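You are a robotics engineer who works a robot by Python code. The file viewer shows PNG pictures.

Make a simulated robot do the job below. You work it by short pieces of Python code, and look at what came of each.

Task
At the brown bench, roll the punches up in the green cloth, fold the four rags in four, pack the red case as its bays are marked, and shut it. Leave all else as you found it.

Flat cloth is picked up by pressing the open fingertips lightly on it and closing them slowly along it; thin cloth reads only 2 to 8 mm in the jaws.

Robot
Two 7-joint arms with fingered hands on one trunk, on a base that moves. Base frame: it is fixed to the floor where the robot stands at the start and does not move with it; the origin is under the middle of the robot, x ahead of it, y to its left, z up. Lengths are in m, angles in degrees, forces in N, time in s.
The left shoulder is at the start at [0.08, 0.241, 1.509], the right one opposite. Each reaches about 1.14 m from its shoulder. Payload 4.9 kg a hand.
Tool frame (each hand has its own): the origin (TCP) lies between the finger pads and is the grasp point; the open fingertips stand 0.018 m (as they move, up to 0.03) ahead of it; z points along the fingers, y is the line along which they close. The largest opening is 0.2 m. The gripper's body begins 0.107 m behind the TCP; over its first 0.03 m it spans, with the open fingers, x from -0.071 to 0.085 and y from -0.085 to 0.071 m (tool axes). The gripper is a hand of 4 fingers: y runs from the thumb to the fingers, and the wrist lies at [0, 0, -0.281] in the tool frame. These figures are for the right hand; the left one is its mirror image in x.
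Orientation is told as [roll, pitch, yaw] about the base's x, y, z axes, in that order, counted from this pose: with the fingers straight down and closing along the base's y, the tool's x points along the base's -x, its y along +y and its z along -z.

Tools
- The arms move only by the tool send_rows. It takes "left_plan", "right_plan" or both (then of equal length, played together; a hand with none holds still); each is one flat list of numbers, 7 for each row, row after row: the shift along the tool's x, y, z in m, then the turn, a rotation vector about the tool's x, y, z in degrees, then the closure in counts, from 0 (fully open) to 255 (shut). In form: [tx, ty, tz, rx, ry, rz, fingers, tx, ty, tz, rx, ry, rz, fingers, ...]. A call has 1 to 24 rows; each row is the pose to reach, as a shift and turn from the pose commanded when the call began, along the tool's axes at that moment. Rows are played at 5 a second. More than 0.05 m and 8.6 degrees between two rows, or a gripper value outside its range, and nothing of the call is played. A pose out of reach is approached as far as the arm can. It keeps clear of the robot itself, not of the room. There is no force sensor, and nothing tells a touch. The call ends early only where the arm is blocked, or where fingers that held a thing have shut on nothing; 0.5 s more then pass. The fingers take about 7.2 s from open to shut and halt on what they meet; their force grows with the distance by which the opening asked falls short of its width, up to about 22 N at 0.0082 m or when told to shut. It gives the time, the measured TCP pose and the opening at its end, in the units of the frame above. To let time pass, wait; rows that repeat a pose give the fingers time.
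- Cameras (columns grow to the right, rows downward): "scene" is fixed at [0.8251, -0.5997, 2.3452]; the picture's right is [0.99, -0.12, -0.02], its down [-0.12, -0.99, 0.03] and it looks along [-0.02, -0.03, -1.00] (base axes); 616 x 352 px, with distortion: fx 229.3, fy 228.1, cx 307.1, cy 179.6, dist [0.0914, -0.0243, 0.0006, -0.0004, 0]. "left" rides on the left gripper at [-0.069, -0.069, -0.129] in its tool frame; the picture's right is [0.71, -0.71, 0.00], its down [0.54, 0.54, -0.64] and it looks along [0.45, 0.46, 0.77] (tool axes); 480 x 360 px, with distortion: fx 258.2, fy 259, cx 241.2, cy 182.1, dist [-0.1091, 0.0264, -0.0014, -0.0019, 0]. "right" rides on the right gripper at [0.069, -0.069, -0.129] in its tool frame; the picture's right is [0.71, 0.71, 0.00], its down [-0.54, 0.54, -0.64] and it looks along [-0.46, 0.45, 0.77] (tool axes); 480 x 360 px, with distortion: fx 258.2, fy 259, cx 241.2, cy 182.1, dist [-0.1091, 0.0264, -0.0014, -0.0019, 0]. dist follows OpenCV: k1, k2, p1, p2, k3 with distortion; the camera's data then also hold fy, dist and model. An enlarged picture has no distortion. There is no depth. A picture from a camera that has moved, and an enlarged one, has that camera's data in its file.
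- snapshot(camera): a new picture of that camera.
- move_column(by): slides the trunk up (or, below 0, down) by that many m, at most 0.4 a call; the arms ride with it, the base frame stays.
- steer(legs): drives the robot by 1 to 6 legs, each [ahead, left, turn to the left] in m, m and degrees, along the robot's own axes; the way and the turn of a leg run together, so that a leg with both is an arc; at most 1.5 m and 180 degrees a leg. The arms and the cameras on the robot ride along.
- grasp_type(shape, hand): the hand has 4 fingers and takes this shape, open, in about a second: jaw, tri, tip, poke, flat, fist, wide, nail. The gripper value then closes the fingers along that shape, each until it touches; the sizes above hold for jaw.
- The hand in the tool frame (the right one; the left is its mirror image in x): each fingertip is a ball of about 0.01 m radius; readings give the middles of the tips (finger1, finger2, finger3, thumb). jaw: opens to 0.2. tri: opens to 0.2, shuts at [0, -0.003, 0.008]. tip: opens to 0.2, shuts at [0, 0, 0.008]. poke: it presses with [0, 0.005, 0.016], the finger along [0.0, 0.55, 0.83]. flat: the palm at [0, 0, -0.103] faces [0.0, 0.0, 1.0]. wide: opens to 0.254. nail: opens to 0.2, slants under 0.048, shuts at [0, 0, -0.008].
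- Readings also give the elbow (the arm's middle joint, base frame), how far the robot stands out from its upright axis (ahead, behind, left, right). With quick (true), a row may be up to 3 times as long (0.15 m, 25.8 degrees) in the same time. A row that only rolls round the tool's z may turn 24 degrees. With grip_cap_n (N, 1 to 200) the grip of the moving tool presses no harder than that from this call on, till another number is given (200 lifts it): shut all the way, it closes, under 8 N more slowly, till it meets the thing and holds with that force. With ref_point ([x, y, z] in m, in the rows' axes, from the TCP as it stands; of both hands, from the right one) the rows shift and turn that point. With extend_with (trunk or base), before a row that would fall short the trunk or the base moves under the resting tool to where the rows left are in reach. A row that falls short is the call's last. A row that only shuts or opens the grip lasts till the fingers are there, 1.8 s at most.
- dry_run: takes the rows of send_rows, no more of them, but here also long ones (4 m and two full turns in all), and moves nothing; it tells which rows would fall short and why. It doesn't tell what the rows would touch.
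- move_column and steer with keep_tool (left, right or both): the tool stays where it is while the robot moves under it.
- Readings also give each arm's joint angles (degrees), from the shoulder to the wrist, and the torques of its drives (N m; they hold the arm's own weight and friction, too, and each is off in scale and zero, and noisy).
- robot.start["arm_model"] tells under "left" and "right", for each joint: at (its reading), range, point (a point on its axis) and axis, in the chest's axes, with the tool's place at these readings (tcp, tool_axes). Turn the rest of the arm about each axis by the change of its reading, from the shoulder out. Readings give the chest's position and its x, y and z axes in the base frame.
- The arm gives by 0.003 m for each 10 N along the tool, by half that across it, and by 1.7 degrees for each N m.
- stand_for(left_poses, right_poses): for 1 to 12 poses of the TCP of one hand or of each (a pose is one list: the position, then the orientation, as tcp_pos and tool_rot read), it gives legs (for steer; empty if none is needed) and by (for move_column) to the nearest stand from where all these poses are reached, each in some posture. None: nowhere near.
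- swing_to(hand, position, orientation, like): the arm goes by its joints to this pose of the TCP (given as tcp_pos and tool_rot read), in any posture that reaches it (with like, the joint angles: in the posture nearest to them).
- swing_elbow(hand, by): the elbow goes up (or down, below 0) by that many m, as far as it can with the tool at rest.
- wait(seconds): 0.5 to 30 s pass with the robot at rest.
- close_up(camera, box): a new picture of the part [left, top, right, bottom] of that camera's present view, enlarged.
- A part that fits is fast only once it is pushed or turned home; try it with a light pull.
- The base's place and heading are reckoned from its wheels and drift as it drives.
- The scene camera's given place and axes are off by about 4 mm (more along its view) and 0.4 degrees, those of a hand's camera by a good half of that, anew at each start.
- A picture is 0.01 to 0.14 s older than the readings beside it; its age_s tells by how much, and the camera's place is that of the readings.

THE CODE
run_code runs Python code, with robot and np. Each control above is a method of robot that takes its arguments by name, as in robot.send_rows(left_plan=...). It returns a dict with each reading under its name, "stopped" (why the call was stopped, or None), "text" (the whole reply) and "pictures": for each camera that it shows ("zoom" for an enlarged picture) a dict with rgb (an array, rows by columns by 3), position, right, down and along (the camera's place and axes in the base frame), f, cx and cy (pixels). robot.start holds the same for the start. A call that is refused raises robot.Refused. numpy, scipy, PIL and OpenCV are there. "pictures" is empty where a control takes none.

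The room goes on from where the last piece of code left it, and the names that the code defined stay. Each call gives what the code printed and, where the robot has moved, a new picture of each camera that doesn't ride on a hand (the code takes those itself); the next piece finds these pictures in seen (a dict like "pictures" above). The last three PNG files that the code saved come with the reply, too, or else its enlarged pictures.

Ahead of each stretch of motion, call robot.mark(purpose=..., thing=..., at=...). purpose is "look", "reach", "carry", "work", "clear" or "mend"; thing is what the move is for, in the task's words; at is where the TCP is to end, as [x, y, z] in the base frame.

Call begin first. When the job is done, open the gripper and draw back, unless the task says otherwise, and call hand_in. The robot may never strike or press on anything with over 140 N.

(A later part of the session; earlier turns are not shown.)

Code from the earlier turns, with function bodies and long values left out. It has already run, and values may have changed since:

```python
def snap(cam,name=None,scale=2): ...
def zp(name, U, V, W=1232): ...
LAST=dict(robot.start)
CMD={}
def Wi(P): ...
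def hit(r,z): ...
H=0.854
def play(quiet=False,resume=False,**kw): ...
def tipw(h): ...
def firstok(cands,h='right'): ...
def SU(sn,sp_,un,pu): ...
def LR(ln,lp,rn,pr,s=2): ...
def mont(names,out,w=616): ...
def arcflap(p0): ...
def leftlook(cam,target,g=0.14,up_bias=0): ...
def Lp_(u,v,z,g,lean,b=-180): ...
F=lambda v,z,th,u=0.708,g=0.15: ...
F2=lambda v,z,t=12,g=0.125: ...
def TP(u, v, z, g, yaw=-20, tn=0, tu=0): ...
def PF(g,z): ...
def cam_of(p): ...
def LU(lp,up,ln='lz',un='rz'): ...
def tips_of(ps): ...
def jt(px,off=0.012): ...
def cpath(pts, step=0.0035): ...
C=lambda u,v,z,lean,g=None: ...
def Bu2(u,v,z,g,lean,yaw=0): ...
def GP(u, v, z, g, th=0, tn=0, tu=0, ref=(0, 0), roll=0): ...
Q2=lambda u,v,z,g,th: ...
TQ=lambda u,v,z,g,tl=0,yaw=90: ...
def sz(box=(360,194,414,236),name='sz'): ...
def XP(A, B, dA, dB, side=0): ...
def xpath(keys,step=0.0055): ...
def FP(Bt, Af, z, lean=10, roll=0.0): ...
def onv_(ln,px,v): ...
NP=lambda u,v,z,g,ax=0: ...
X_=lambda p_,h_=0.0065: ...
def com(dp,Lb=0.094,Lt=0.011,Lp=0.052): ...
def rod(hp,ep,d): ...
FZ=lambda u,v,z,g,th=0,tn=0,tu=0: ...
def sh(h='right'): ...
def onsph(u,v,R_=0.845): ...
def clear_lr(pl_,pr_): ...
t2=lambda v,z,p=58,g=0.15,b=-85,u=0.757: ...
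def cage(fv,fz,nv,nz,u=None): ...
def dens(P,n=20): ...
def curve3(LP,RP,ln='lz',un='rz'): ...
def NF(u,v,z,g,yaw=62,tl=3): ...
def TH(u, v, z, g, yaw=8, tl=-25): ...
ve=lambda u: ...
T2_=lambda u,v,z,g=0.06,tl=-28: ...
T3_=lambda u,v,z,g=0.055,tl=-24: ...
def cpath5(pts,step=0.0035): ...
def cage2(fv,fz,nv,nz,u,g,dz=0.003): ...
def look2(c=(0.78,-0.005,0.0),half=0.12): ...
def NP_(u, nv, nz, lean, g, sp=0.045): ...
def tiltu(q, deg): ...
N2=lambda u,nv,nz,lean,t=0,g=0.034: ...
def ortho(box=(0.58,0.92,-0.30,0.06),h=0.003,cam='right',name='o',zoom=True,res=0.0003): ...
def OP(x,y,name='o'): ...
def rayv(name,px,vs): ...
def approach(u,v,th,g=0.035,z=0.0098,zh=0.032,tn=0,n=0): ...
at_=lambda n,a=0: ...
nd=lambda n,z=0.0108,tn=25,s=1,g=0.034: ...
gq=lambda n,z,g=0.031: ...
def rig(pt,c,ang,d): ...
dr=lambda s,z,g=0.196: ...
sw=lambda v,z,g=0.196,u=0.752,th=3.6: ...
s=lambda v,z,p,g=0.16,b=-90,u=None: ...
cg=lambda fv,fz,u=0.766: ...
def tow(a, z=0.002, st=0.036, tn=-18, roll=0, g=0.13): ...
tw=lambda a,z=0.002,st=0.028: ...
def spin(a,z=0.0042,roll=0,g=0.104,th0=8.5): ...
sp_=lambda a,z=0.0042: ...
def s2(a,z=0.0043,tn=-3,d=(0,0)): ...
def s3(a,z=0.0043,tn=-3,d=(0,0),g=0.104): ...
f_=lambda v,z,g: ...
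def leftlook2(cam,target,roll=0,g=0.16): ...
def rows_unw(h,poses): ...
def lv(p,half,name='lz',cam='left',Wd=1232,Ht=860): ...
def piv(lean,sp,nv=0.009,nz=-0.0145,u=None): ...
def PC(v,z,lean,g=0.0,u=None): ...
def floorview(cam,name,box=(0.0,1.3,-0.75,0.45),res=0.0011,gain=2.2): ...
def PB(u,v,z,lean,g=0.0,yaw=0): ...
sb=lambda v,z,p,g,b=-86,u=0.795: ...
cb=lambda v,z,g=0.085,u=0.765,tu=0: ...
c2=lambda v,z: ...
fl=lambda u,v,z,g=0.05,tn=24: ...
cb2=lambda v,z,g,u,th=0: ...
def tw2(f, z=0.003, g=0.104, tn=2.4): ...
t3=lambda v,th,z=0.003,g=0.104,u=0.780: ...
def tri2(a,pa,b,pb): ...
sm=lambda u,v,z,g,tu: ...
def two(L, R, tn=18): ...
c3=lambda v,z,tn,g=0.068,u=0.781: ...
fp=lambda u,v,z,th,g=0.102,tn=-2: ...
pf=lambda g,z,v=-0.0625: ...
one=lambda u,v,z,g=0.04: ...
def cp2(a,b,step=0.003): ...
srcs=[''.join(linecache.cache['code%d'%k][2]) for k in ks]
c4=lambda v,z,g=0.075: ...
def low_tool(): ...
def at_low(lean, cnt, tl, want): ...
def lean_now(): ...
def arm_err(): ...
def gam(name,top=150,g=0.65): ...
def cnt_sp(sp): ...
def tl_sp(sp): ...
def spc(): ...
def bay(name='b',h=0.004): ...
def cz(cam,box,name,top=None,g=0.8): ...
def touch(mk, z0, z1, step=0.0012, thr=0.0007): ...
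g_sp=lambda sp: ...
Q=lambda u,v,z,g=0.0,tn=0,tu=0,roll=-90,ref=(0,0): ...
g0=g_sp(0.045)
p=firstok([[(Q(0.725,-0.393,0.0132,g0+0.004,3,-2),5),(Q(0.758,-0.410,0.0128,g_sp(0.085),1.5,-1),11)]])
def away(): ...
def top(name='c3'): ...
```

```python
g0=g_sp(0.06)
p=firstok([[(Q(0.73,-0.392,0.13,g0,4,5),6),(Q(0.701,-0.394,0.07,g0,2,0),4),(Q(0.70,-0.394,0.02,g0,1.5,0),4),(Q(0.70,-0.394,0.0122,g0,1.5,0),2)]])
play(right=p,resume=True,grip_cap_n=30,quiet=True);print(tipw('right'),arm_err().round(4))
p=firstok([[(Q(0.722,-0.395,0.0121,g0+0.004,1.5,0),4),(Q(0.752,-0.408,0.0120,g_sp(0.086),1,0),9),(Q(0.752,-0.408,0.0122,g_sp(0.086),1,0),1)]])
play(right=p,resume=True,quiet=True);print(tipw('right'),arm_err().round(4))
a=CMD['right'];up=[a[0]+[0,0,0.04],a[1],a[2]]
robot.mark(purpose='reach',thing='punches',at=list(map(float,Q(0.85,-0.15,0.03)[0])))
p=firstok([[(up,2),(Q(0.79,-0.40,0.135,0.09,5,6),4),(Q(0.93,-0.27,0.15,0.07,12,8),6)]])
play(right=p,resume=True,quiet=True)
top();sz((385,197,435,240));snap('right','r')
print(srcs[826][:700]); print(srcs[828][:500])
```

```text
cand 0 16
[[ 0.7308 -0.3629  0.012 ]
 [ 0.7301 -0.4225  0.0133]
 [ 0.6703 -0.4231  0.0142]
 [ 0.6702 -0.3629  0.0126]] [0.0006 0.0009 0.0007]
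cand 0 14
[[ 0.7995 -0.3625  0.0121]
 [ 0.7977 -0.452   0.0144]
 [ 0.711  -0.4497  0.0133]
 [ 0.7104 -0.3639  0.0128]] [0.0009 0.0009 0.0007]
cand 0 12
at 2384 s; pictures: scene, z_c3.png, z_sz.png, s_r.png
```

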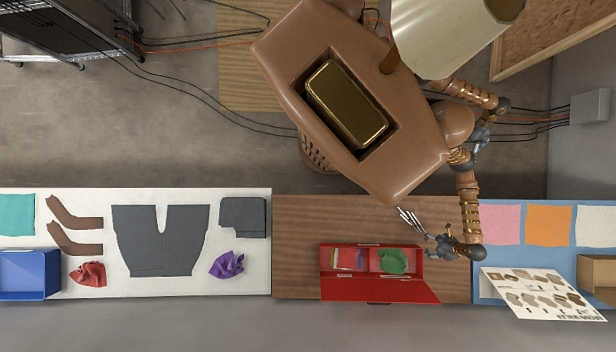

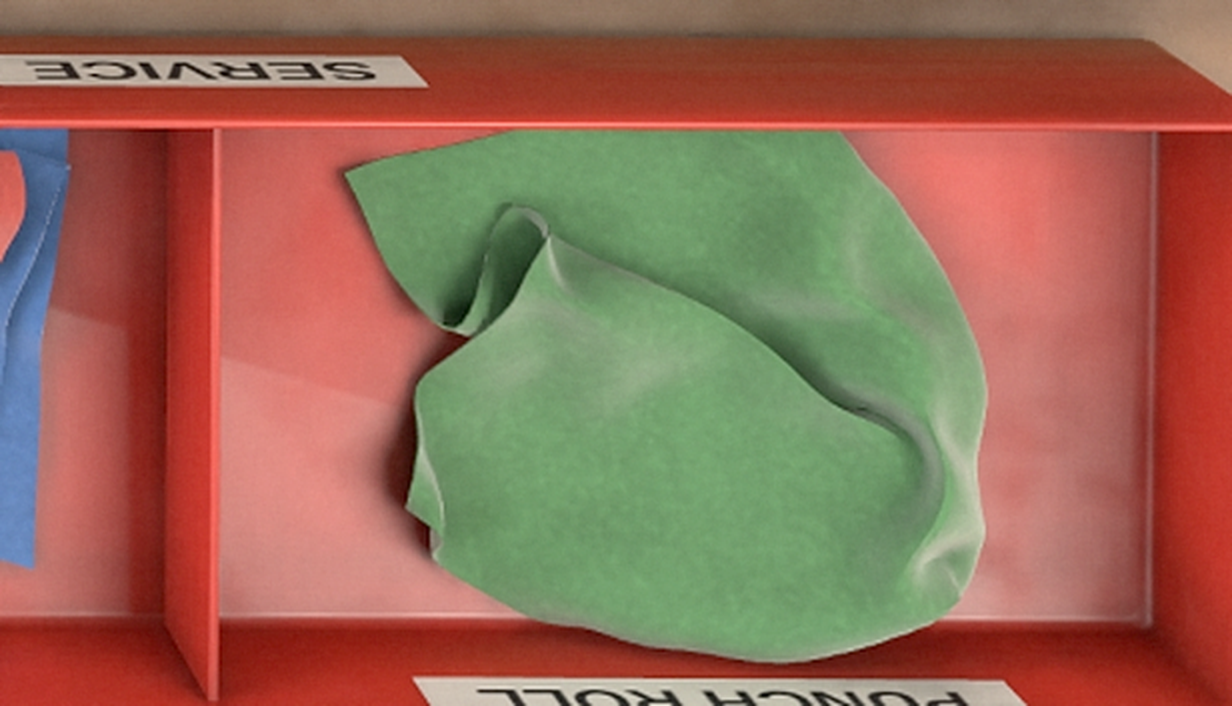

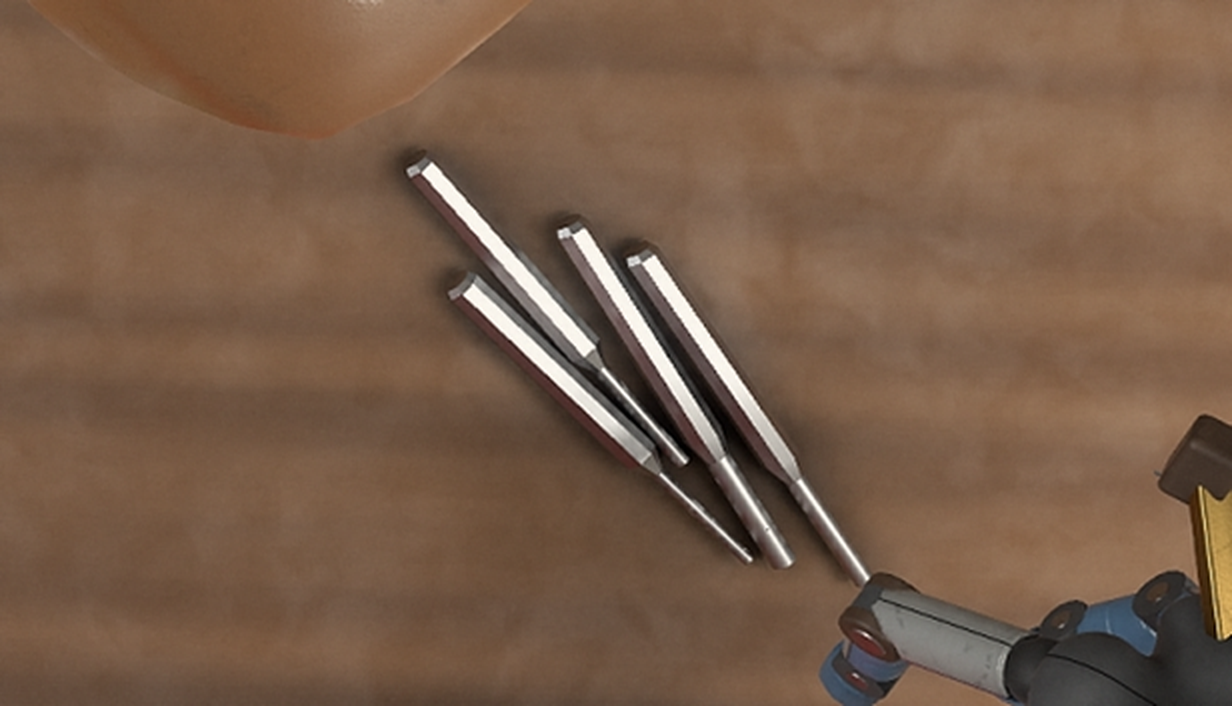

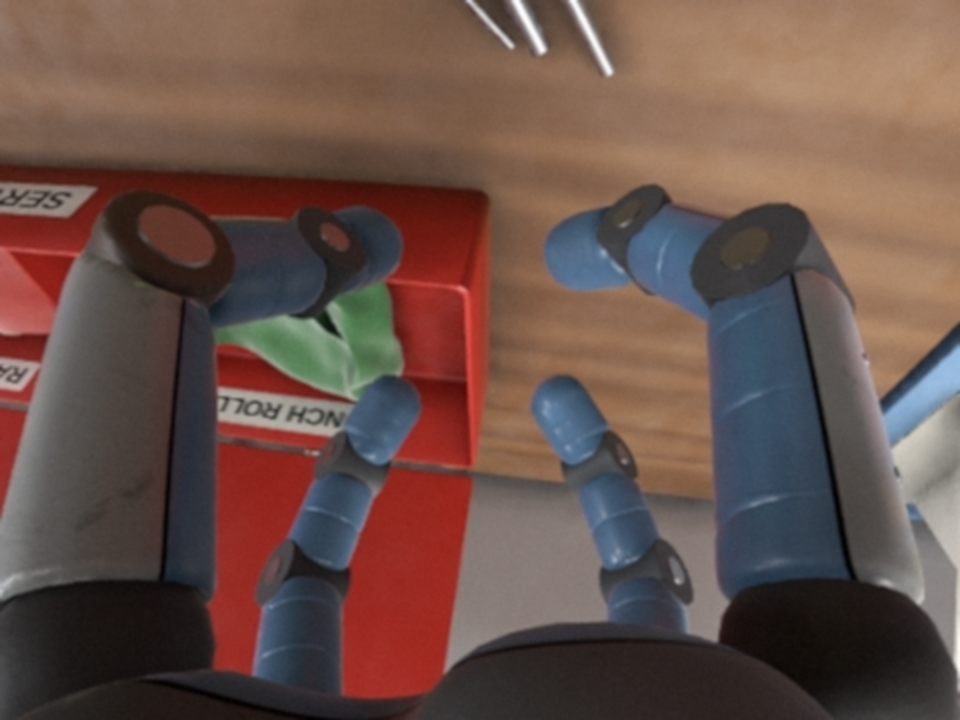

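```python
def pxb(name,px,h):return (Wi(hit(zp(name,*px),H+h))-[0,0,H])[:2]
PN={}
for k,pts in dict(A=[(417,163),(590,355),(683,461)],B=[(460,282),(650,463),(750,561)],C=[(570,226),(715,447),(785,565)],D=[(638,253),(790,470),(866,583)]).items():
    PN[k]=np.array([pxb('sz',q,0.004) for q in pts]);d=PN[k][2]-PN[k][0];print(k,PN[k].round(4).tolist(),'len',np.linalg.norm(d).round(4),'shank',np.linalg.norm(PN[k][1]-PN[k][0]).round(4),'dir',np.degrees(np.arctan2(d[1],d[0])).round(1))
robot.mark(purpose='work',thing='green cloth: spread it on the bay floor',at=list(map(float,Q(0.675,-0.397,0.0125,0.07,0,-7,-90,(-1,0))[0])))
g0=g_sp(0.064);QL=lambda u,v,z,g=g0,tu=-7,tn=1.0:Q(u,v,z,g,tn,tu,-90,(-1,0))
p=firstok([[(QL(0.76,-0.39,0.14,g0,0,6),7),(QL(0.748,-0.412,0.07),4),(QL(0.748,-0.412,0.02),4),(QL(0.748,-0.412,0.0118),2)]])
play(right=p,resume=True,grip_cap_n=30,quiet=True);print(tipw('right'),arm_err().round(4))
p=firstok([[(QL(0.672,-0.397,0.0118),12)]])
play(right=p,resume=True,quiet=True);print(tipw('right'),arm_err().round(4))
a=CMD['right'];up=[a[0]+[0,0,0.045],a[1],a[2]]
robot.mark(purpose='reach',thing='punches',at=list(map(float,Q(0.87,-0.15,0.03)[0])))
p=firstok([[(up,2),(Q(0.73,-0.395,0.135,0.07,4,0),4),(Q(0.875,-0.23,0.125,0.05,10,2,-60),7),(Q(0.875,-0.17,0.07,0.05,4,0,-58),4)]])
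play(right=p,resume=True,quiet=True)
top();ortho((0.76,0.96,-0.26,-0.05),0.004,'right','o',res=0.0002)
```

```text
A [[0.7719, -0.078], [0.8403, -0.1537], [0.8772, -0.1955]] len 0.1577 shank 0.102 dir -48.1
B [[0.7893, -0.1249], [0.8643, -0.1963], [0.9039, -0.235]] len 0.1589 shank 0.1036 dir -43.8
C [[0.8319, -0.1028], [0.8896, -0.1899], [0.9176, -0.2365]] len 0.1589 shank 0.1045 dir -57.4
D [[0.8585, -0.1134], [0.919, -0.1989], [0.9493, -0.2436]] len 0.1587 shank 0.1048 dir -55.1
cand 0 17
[[ 0.8121 -0.3793  0.0195]
 [ 0.8114 -0.4427  0.0211]
 [ 0.7481 -0.4434  0.0126]
 [ 0.7493 -0.3795  0.0117]] [0.0004 0.0007 0.0008]
cand 0 12
[[ 0.7363 -0.3638  0.0196]
 [ 0.7359 -0.4273  0.021 ]
 [ 0.6726 -0.428   0.0125]
 [ 0.6737 -0.3641  0.0116]] [0.0008 0.0011 0.0007]
cand 0 17
at 2395 s; pictures: scene, z_c3.png, z_o.png
```

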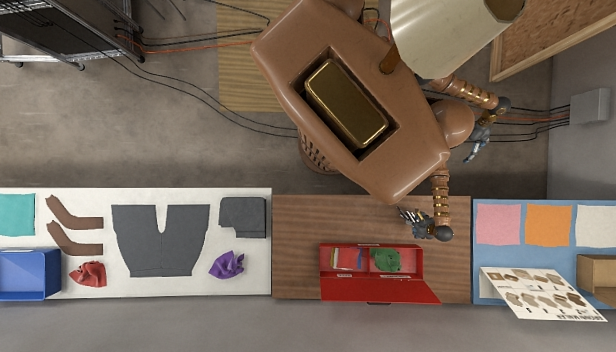

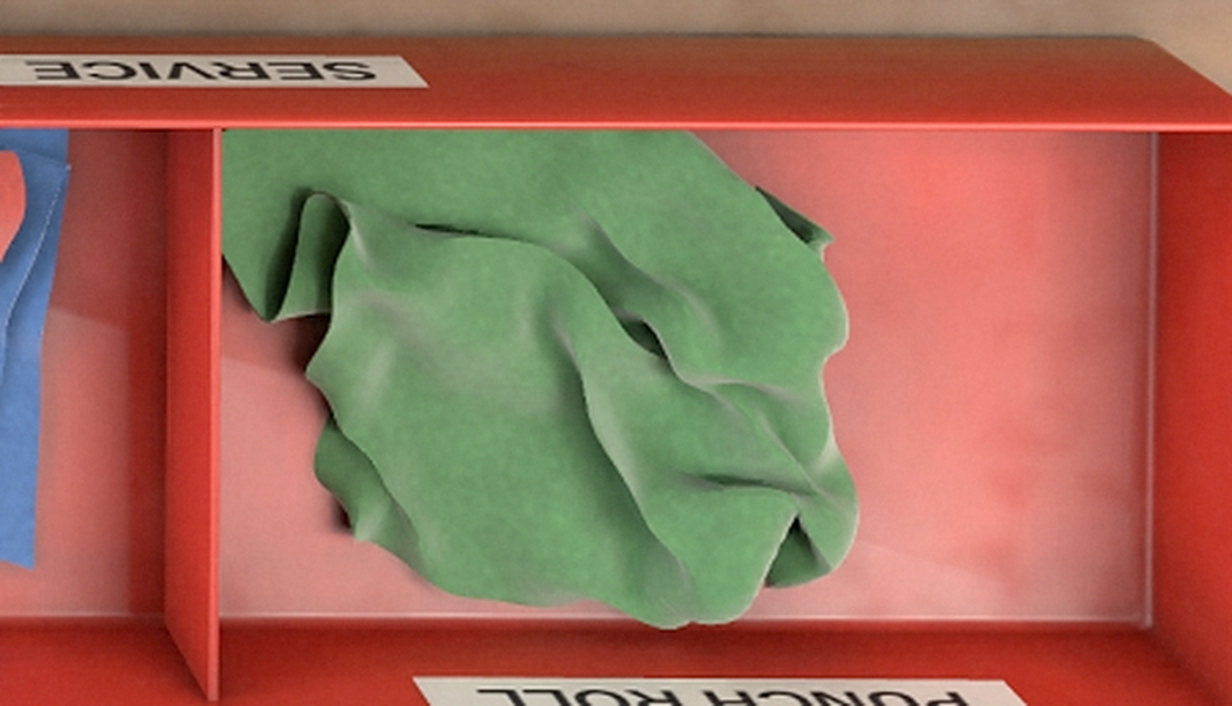

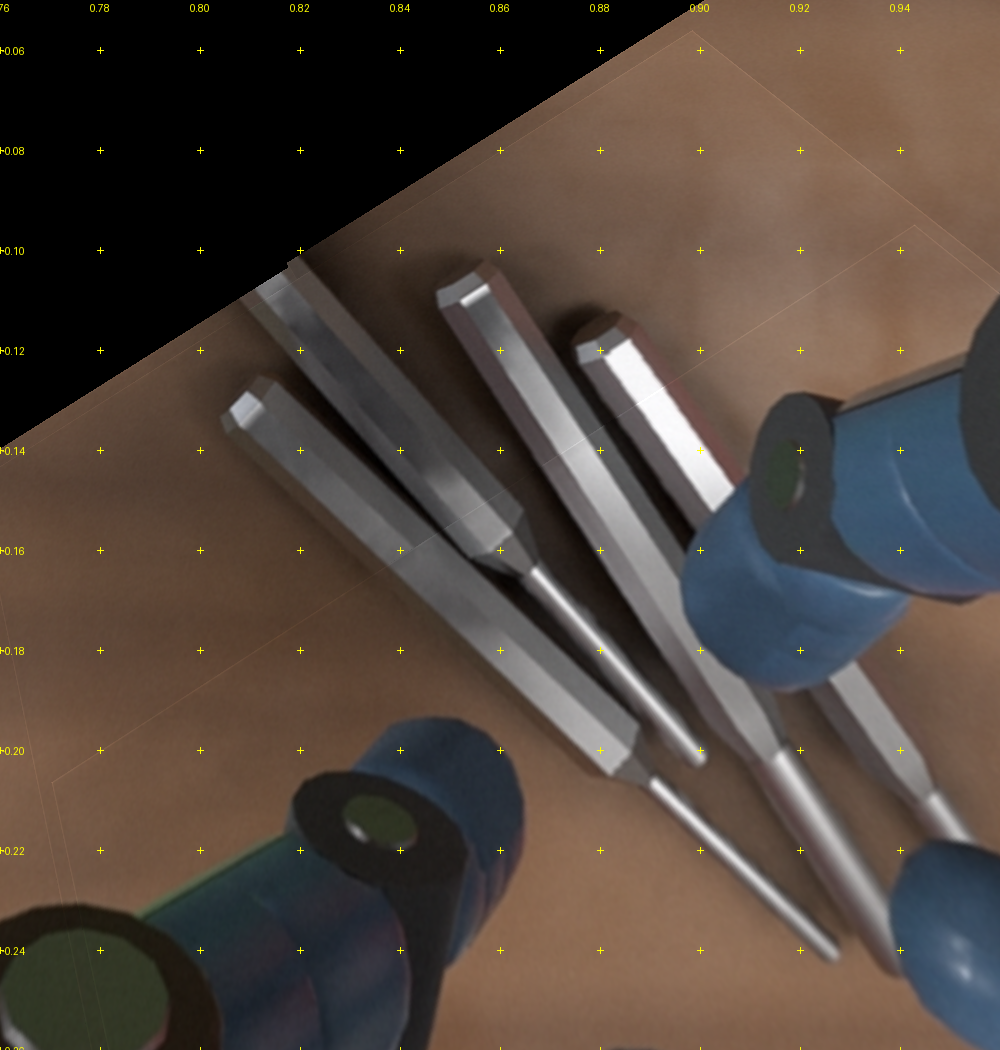

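```python
OFF=np.array([0.0232,-0.0035])
for k in PN:PN[k]=PN[k]+OFF
g0=g_sp(0.077);QL=lambda u,v,z,g=g0,tu=-7,tn=0.8:Q(u,v,z,g,tn,tu,-90,(-1,0))
robot.mark(purpose='work',thing='green cloth: spread it on the bay floor',at=list(map(float,QL(0.667,-0.408,0.012)[0])))
p=firstok([[(Q(0.86,-0.24,0.14,0.07,10,2,-70),4),(QL(0.735,-0.395,0.14,g0,0,6),5),(QL(0.724,-0.409,0.07),4),(QL(0.724,-0.409,0.02),4),(QL(0.724,-0.409,0.0119),2),(QL(0.666,-0.408,0.0119),9)]])
play(right=p,resume=True,grip_cap_n=30,quiet=True);print(tipw('right'),arm_err().round(4));snap('right','r1')
p=firstok([[(QL(0.668,-0.408,0.04),2),(QL(0.716,-0.409,0.04),3),(QL(0.718,-0.409,0.0119),4),(QL(0.664,-0.408,0.0119),9)]])
play(right=p,resume=True,quiet=True);print(tipw('right'),arm_err().round(4))
p=firstok([[(QL(0.672,-0.408,0.04),2),(QL(0.72,-0.408,0.075,g0,-2),3),(Q(0.80,-0.40,0.135,0.08,5,10),4),(Q(0.865,-0.385,0.16,0.1,10,20),4)]])
play(right=p,resume=True,quiet=True)
snap('right','r');top()
```

```text
cand 0 28
[[ 0.7441 -0.3687  0.0214]
 [ 0.7424 -0.4461  0.0219]
 [ 0.6662 -0.4471  0.0116]
 [ 0.6667 -0.3684  0.0122]] [0.0008 0.0001 0.0003]
cand 0 18
[[ 0.7418 -0.3685  0.0219]
 [ 0.7401 -0.4459  0.0225]
 [ 0.6638 -0.4469  0.0123]
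 [ 0.6643 -0.3682  0.0128]] [0.0005 0.0003 0.0009]
cand 0 13
at 2409 s; pictures: scene, s_r1.png, s_r.png, z_c3.png
```

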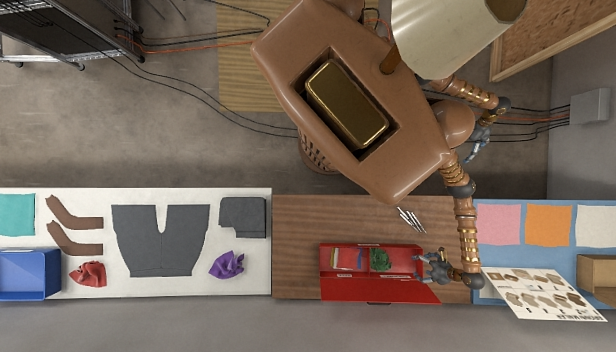

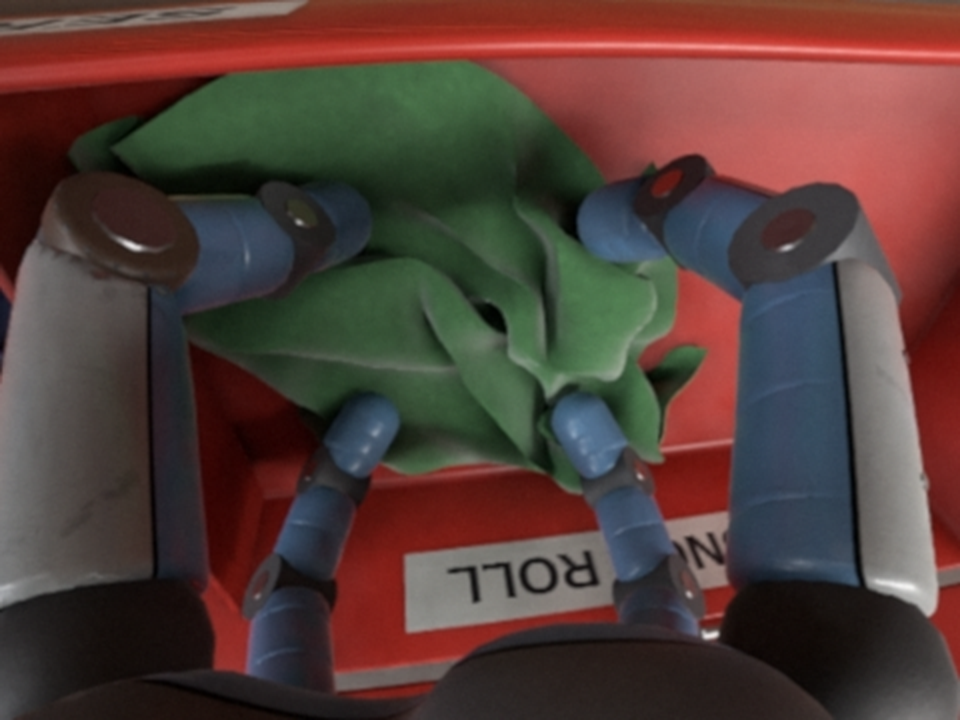

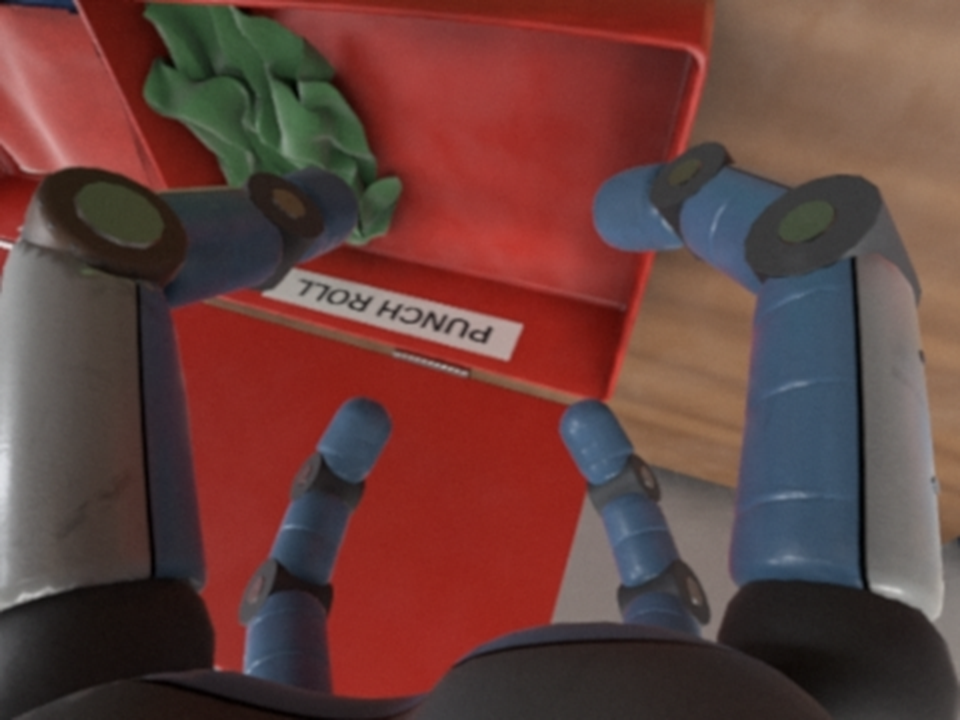

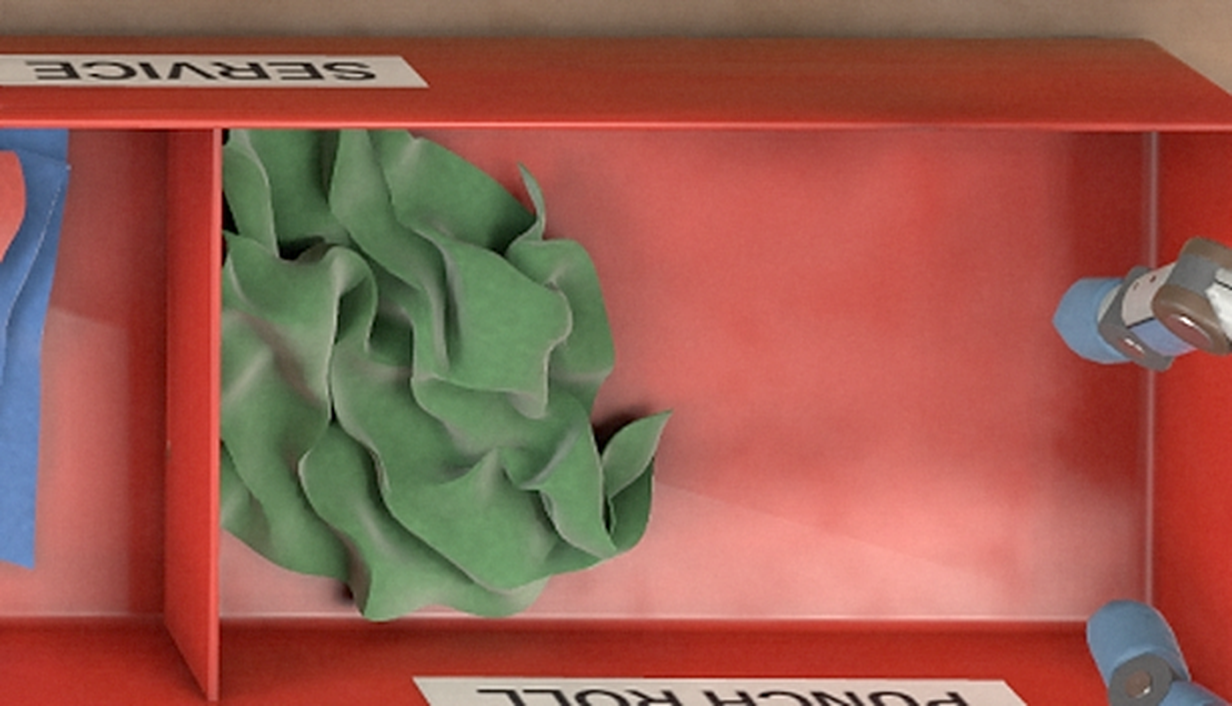

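```python
g0=g_sp(0.055);QR=lambda u,v,z,g=g0,tu=33,tn=0.8:Q(u,v,z,g,tn,tu,-90,(1,0))
robot.mark(purpose='work',thing='green cloth: draw its right hem out',at=list(map(float,QR(0.825,-0.41,0.012)[0])))
print(tips_of(QR(0.733,-0.418,0.012)).round(3))
p=firstok([[(QR(0.775,-0.41,0.11,g0,28,4),9),(QR(0.742,-0.418,0.05),4),(QR(0.734,-0.418,0.022),3),(QR(0.733,-0.418,0.0118),3)]])
play(right=p,resume=True,grip_cap_n=30,quiet=True);print(tipw('right'),arm_err().round(4))
p=firstok([[(QR(0.775,-0.416,0.0117),7),(QR(0.826,-0.413,0.0116,g0,27),8)]])
play(right=p,resume=True,quiet=True);print(tipw('right'),arm_err().round(4))
p=firstok([[(QR(0.826,-0.413,0.05,g0,27),2),(Q(0.83,-0.40,0.135,0.075,5,22),4),(Q(0.88,-0.385,0.165,0.1,10,20),4)]])
play(right=p,resume=True,quiet=True)
snap('right','r');top()
```

```text
[[ 0.733 -0.391  0.012]
 [ 0.733 -0.445  0.012]
 [ 0.687 -0.445  0.042]
 [ 0.687 -0.391  0.042]]
cand 0 19
[[ 0.7344 -0.3906  0.012 ]
 [ 0.7343 -0.4449  0.0125]
 [ 0.6892 -0.4453  0.0417]
 [ 0.6889 -0.3908  0.0418]] [ 0.0013 -0.0003  0.0003]
cand 0 15
[[ 0.8268 -0.3852  0.0113]
 [ 0.8267 -0.4399  0.0118]
 [ 0.7789 -0.44    0.0361]
 [ 0.7785 -0.3856  0.0364]] [ 0.0008 -0.     -0.0002]
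cand 0 10
at 2419 s; pictures: scene, s_r.png, z_c3.png
```

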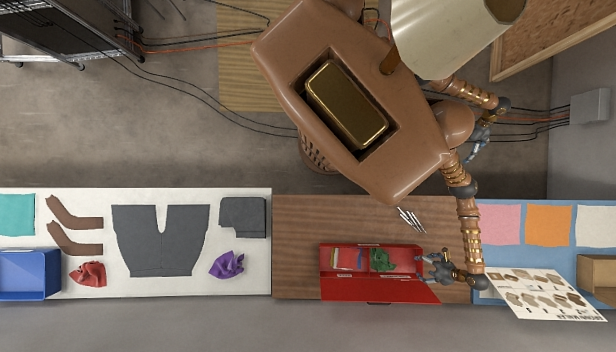

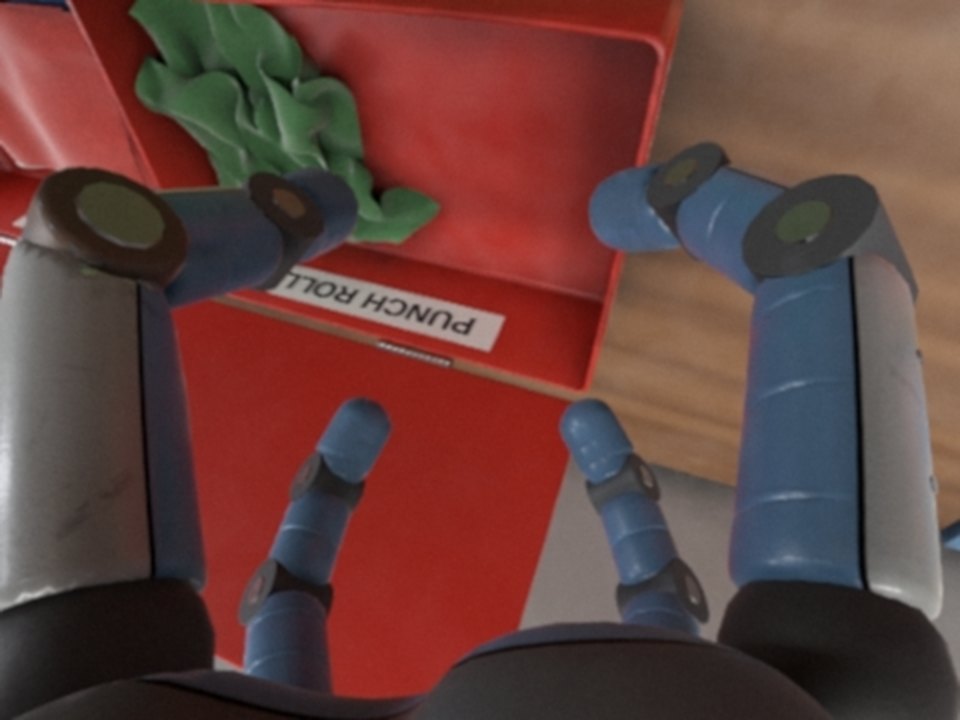

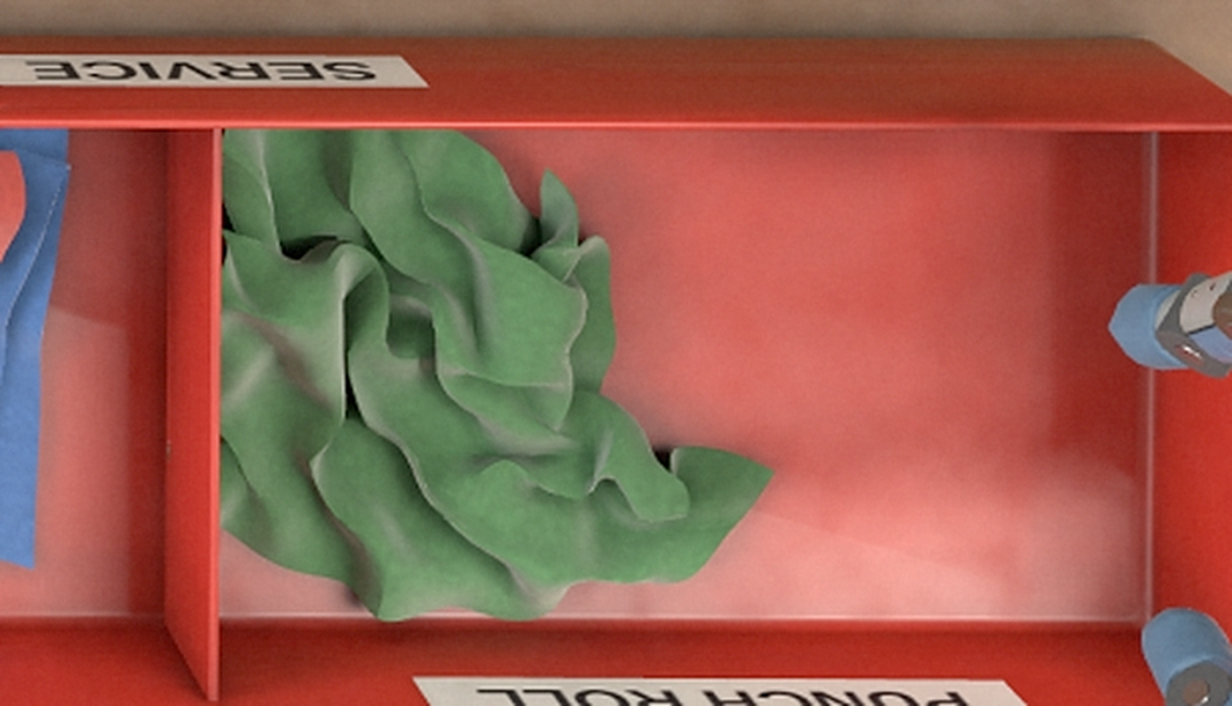

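```python
g0=g_sp(0.048)
robot.mark(purpose='work',thing='green cloth: spread it on the bay floor',at=list(map(float,Q(0.772,-0.41,0.0115,g_sp(0.085))[0])))
p=firstok([[(Q(0.74,-0.40,0.13,g0,4,5),9),(Q(0.699,-0.408,0.07,g0,0.5,0),4),(Q(0.698,-0.408,0.024,g0,0.5,0),4),(Q(0.698,-0.408,0.0128,g0,0.5,0),3)]])
play(right=p,resume=True,grip_cap_n=30,quiet=True);print(tipw('right'),arm_err().round(4))
p=firstok([[(Q(0.735,-0.408,0.0124,g0+0.006,0.5,0),6),(Q(0.772,-0.409,0.0114,g_sp(0.086),0.5,0),11),(Q(0.772,-0.409,0.0114,g_sp(0.086),0.5,0),1)]])
play(right=p,resume=True,quiet=True);print(tipw('right'),arm_err().round(4))
away();snap('right','r');top()
```

```text
cand 0 20
[[ 0.722  -0.383   0.0138]
 [ 0.7214 -0.4313  0.0134]
 [ 0.6753 -0.4316  0.0142]
 [ 0.6744 -0.3834  0.0131]] [0.0002 0.0008 0.0009]
cand 0 18
[[ 0.808  -0.3716  0.0133]
 [ 0.8056 -0.4407  0.015 ]
 [ 0.7387 -0.4418  0.0148]
 [ 0.7339 -0.3696  0.012 ]] [0.0005 0.001  0.0006]
cand 0 11
at 2431 s; pictures: scene, s_r.png, z_c3.png
```

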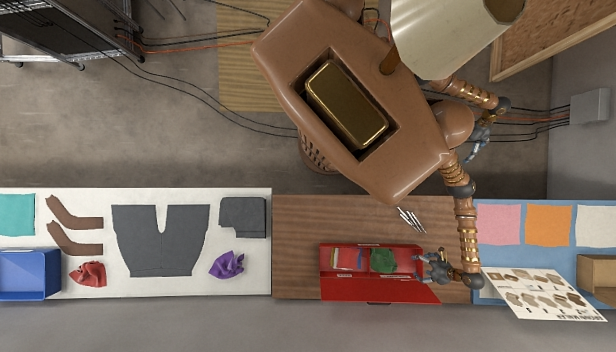

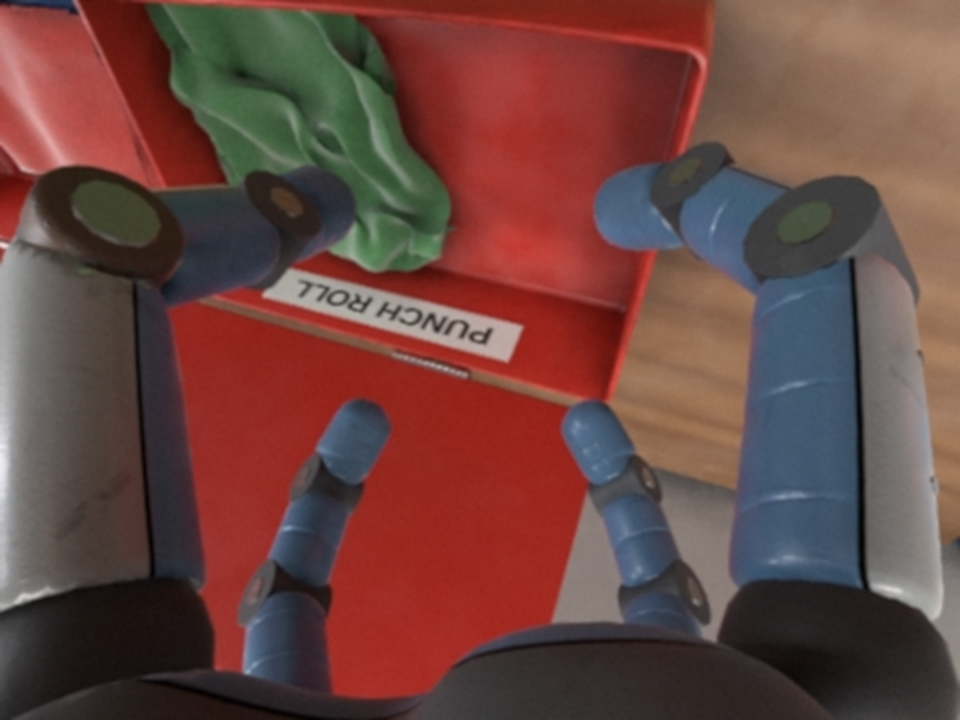

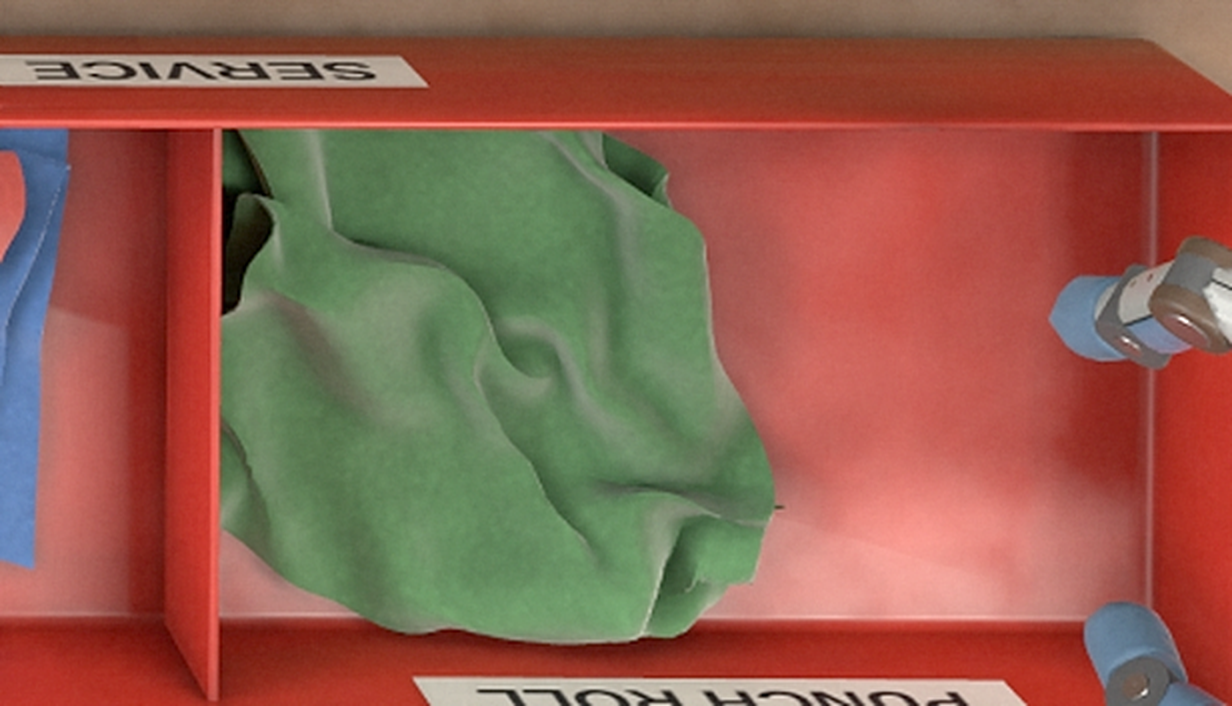

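```python
g0=g_sp(0.057);QR=lambda u,v,z,g=g0,tu=30,tn=0.0:Q(u,v,z,g,tn,tu,-90,(1,0))
robot.mark(purpose='work',thing='green cloth: draw its right hem out',at=list(map(float,QR(0.83,-0.41,0.0105)[0])))
p=firstok([[(QR(0.82,-0.41,0.12,g0,24,4),8),(QR(0.808,-0.417,0.05),4),(QR(0.805,-0.417,0.0132),4),(QR(0.731,-0.417,0.0132),10)]])
play(right=p,resume=True,grip_cap_n=30,quiet=True);print(tipw('right'),arm_err().round(4))
cz('right',(150,40,450,265),'c1',150)
play(right=[QR(0.731,-0.417,0.0115),QR(0.731,-0.417,0.0100)],resume=True,quiet=True);print(tipw('right'),arm_err().round(4))
p=firstok([[(QR(0.78,-0.415,0.0098),8),(QR(0.836,-0.413,0.0096,g0,20),9)]])
play(right=p,resume=True,quiet=True);print(tipw('right'),arm_err().round(4))
p=firstok([[(QR(0.836,-0.413,0.05,g0,20),2),(Q(0.835,-0.40,0.135,0.075,5,20),4),(Q(0.88,-0.385,0.165,0.1,10,20),4)]])
play(right=p,resume=True,quiet=True)
snap('right','r');top()
```

```text
cand 0 26
[[ 0.731  -0.3881  0.0136]
 [ 0.7304 -0.4441  0.0136]
 [ 0.6812 -0.4459  0.0419]
 [ 0.6823 -0.3887  0.0416]] [0.     0.     0.0001]
[[ 0.7317 -0.3885  0.0115]
 [ 0.731  -0.4446  0.0115]
 [ 0.6819 -0.4463  0.0398]
 [ 0.683  -0.3891  0.0395]] [ 0.0007 -0.0004  0.0012]
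cand 0 17
[[ 0.8376 -0.3847  0.0121]
 [ 0.8354 -0.4403  0.0118]
 [ 0.7822 -0.4422  0.0314]
 [ 0.7833 -0.385   0.0316]] [ 0.0002 -0.0003  0.0023]
cand 0 10
at 2445 s; pictures: scene, z_c1.png, s_r.png, z_c3.png
```

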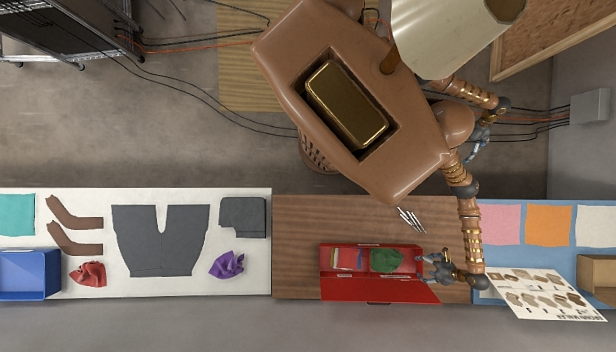

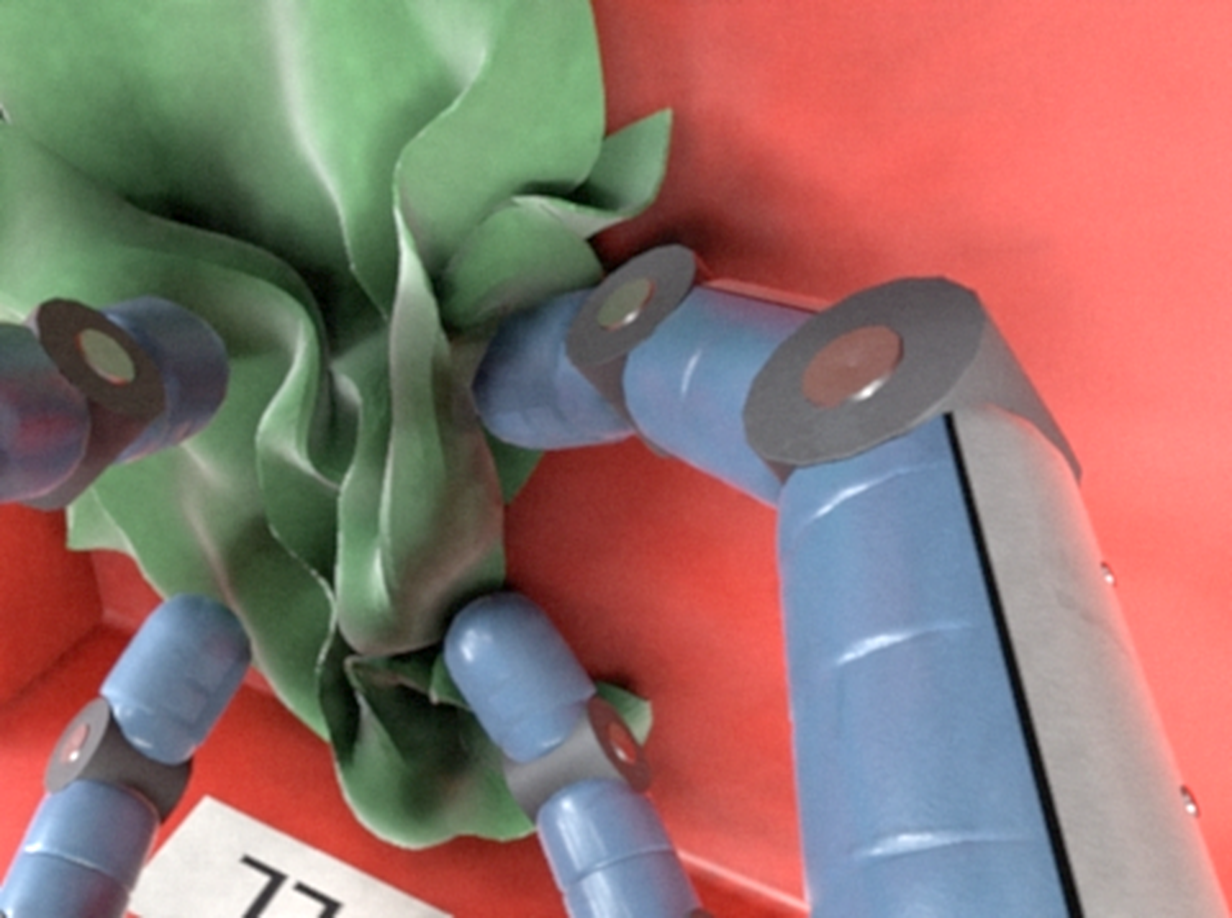

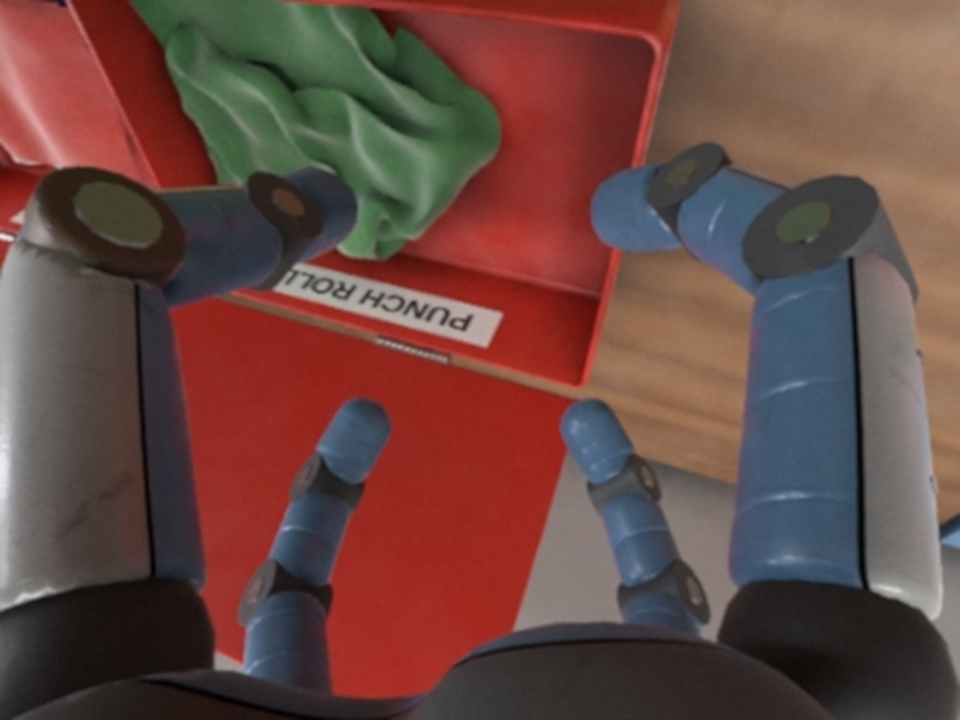

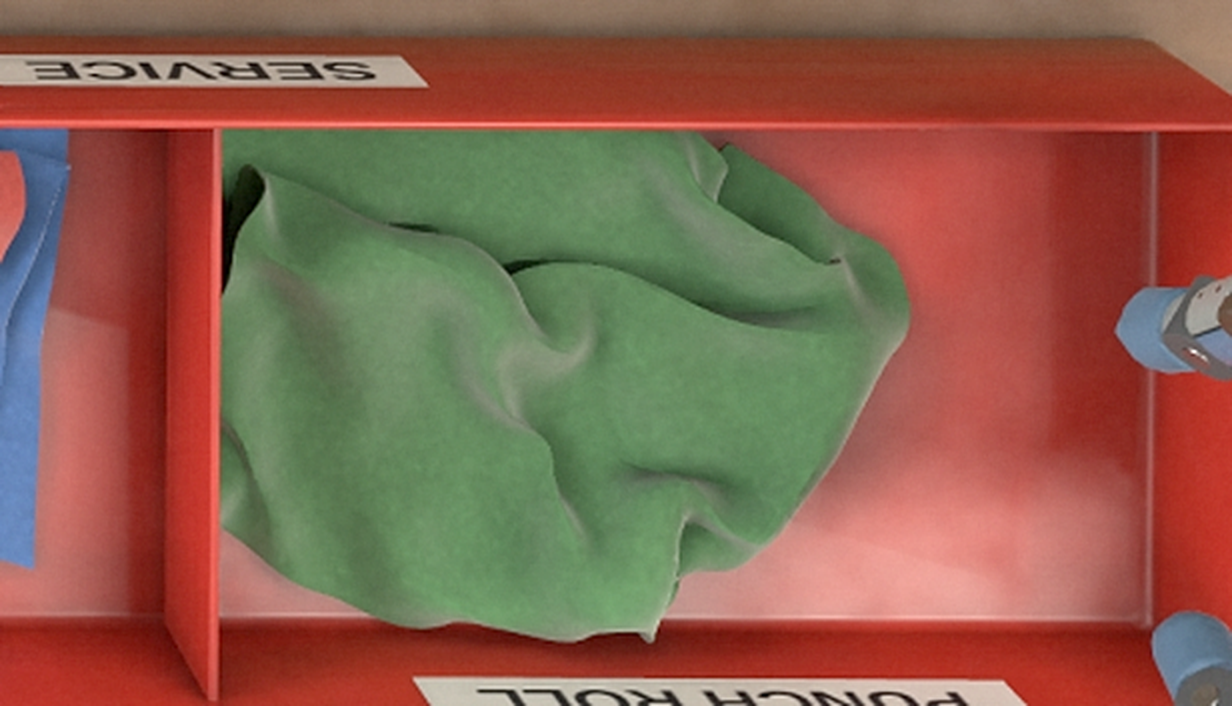

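```python
def frame(k):
    d=PN[k][2]-PN[k][0];e1=d/np.linalg.norm(d);return PN[k][0],e1,np.array([-e1[1],e1[0]]),np.degrees(np.arctan2(e1[1],e1[0]))
def HP(c,z,g,th,tn=0,tu=0):return GP(c[0],c[1],z,g,0,tn,tu,(0,0),th)
def across():
    t=np.array(LAST['right_fingertips']);return np.linalg.norm(t[0]-t[3]).round(4),np.linalg.norm(t[1]-t[2]).round(4),np.linalg.norm(t[0]-t[1]).round(4),np.linalg.norm(t[2]-t[3]).round(4)
def pick(k,s=0.063,side=1,groove=None,push=0.0155,sp=0.046):
    # side: +1 the free side is +e2; groove: where the inner pair goes in, from the punch's axis (None: both sides free)
    h0,e1,e2,th=frame(k);c0=h0+s*e1;n=e2*side;g=g_sp(sp)
    at=lambda o,z,g=g,tn=0:HP(c0+n*(o+sp/2),z,g,th,tn)
    o0=-sp/2 if groove is None else -groove
    robot.mark(purpose='reach',thing='punch',at=list(map(float,at(o0,0.0062)[0])))
    if groove is None:tail=[(at(o0,0.02),3),(at(o0,0.0062),4)];oe=o0
    else:oe=o0+push;tail=[(at(o0,0.026),3),(at(o0,0.0183),3),(at(o0+0.005,0.0178),2),(at(o0+0.0095,0.0135),2),(at(oe-0.002,0.0085),2),(at(oe,0.0062),2)]
    p=firstok([[(HP((c0+n*(o0+sp/2))*0.6+np.array([0.87,-0.30])*0.4,0.135,g,th-10,t1),3),(at(o0,0.06,g,t2),4)]+tail for t1,t2 in((10,3),(15,6),(20,10))])
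    play(right=p,resume=True,grip_cap_n=12,quiet=True);print('down',tipw('right')[:,2],arm_err().round(4))
    cz('right',(140,60,340,210),'g1')
    cc=c0+n*(oe+sp/2)
    play(right=[HP(cc,0.0062,g_sp(0.040),th),HP(cc,0.0062,g_sp(0.036),th)]+[HP(cc,0.0060,0.0,th)]*3,resume=True,grip_cap_n=12,quiet=True);a=across();print('grip',a)
    if not(0.029<a[0]<0.038 and 0.029<a[1]<0.038):return None
    play(right=[HP(cc,z,0.0,th) for z in (0.008,0.012,0.018,0.028)],resume=False,quiet=True);a=across();print('lifted',a)
    if not(0.028<a[0]<0.038 and 0.028<a[1]<0.038):return None
    return cc,th
def place(cc,th,u,z,tilt,v=-0.394):
    robot.mark(purpose='carry',thing='punch onto the green cloth',at=list(map(float,Q(u,v,z)[0])))
    mid=np.array([cc[0]*0.7+u*0.3,min(cc[1],-0.17)-0.035])
    p=firstok([[(HP(cc+[0,-0.01],0.065,0,th,t2),3),(HP(mid,0.118,0,th*0.7-27,t1),5),(Q(u*0.7+cc[0]*0.3,-0.33,0.128,0,t1*0.6,0,-84),7),(Q(u,v,0.118,0,2,0),5),(Q(u,v,0.07,0,0,tilt*0.6),4),(Q(u,v,z+0.008,0,0,tilt),4),(Q(u,v,z,0,0,tilt),3)] for t1,t2 in((8,3),(12,6),(16,9))])
    play(right=p,resume=False,quiet=True);print('at',across(),tipw('right')[:,2],arm_err().round(4))
    cz('right',(100,20,380,230),'g2')
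    robot.mark(purpose='clear',thing='punch',at=list(map(float,Q(u+0.05,v,0.135)[0])))
    play(right=[Q(u,v,z,g_sp(0.036),0,tilt),Q(u,v,z,g_sp(0.040),0,tilt),Q(u,v,z+0.002,g_sp(0.043),0,tilt),Q(u+0.002,v,z+0.015,g_sp(0.045),0,tilt),Q(u+0.008,v,z+0.04,g_sp(0.046),0,tilt)],resume=True,quiet=True)
    p=firstok([[(Q(u+0.04,v,0.125,g_sp(0.046),3,tilt*0.5),3),(Q(0.88,-0.30,0.14,g_sp(0.046),9,3,-78),5)]]);play(right=p,resume=True,quiet=True)
r_=pick('D',0.063,1,0.0095)
if r_:place(*r_,0.706,0.0155,0)
top();sz((385,197,435,240));print(r_)
```

```text
cand 0 22
down [0.0081 0.0084 0.0078 0.008 ] [-0.0003  0.0003  0.0018]
grip (np.float64(0.0288), np.float64(0.0268), np.float64(0.0232), np.float64(0.0252))
None
at 2451 s; pictures: scene, z_g1.png, z_c3.png, z_sz.png
```

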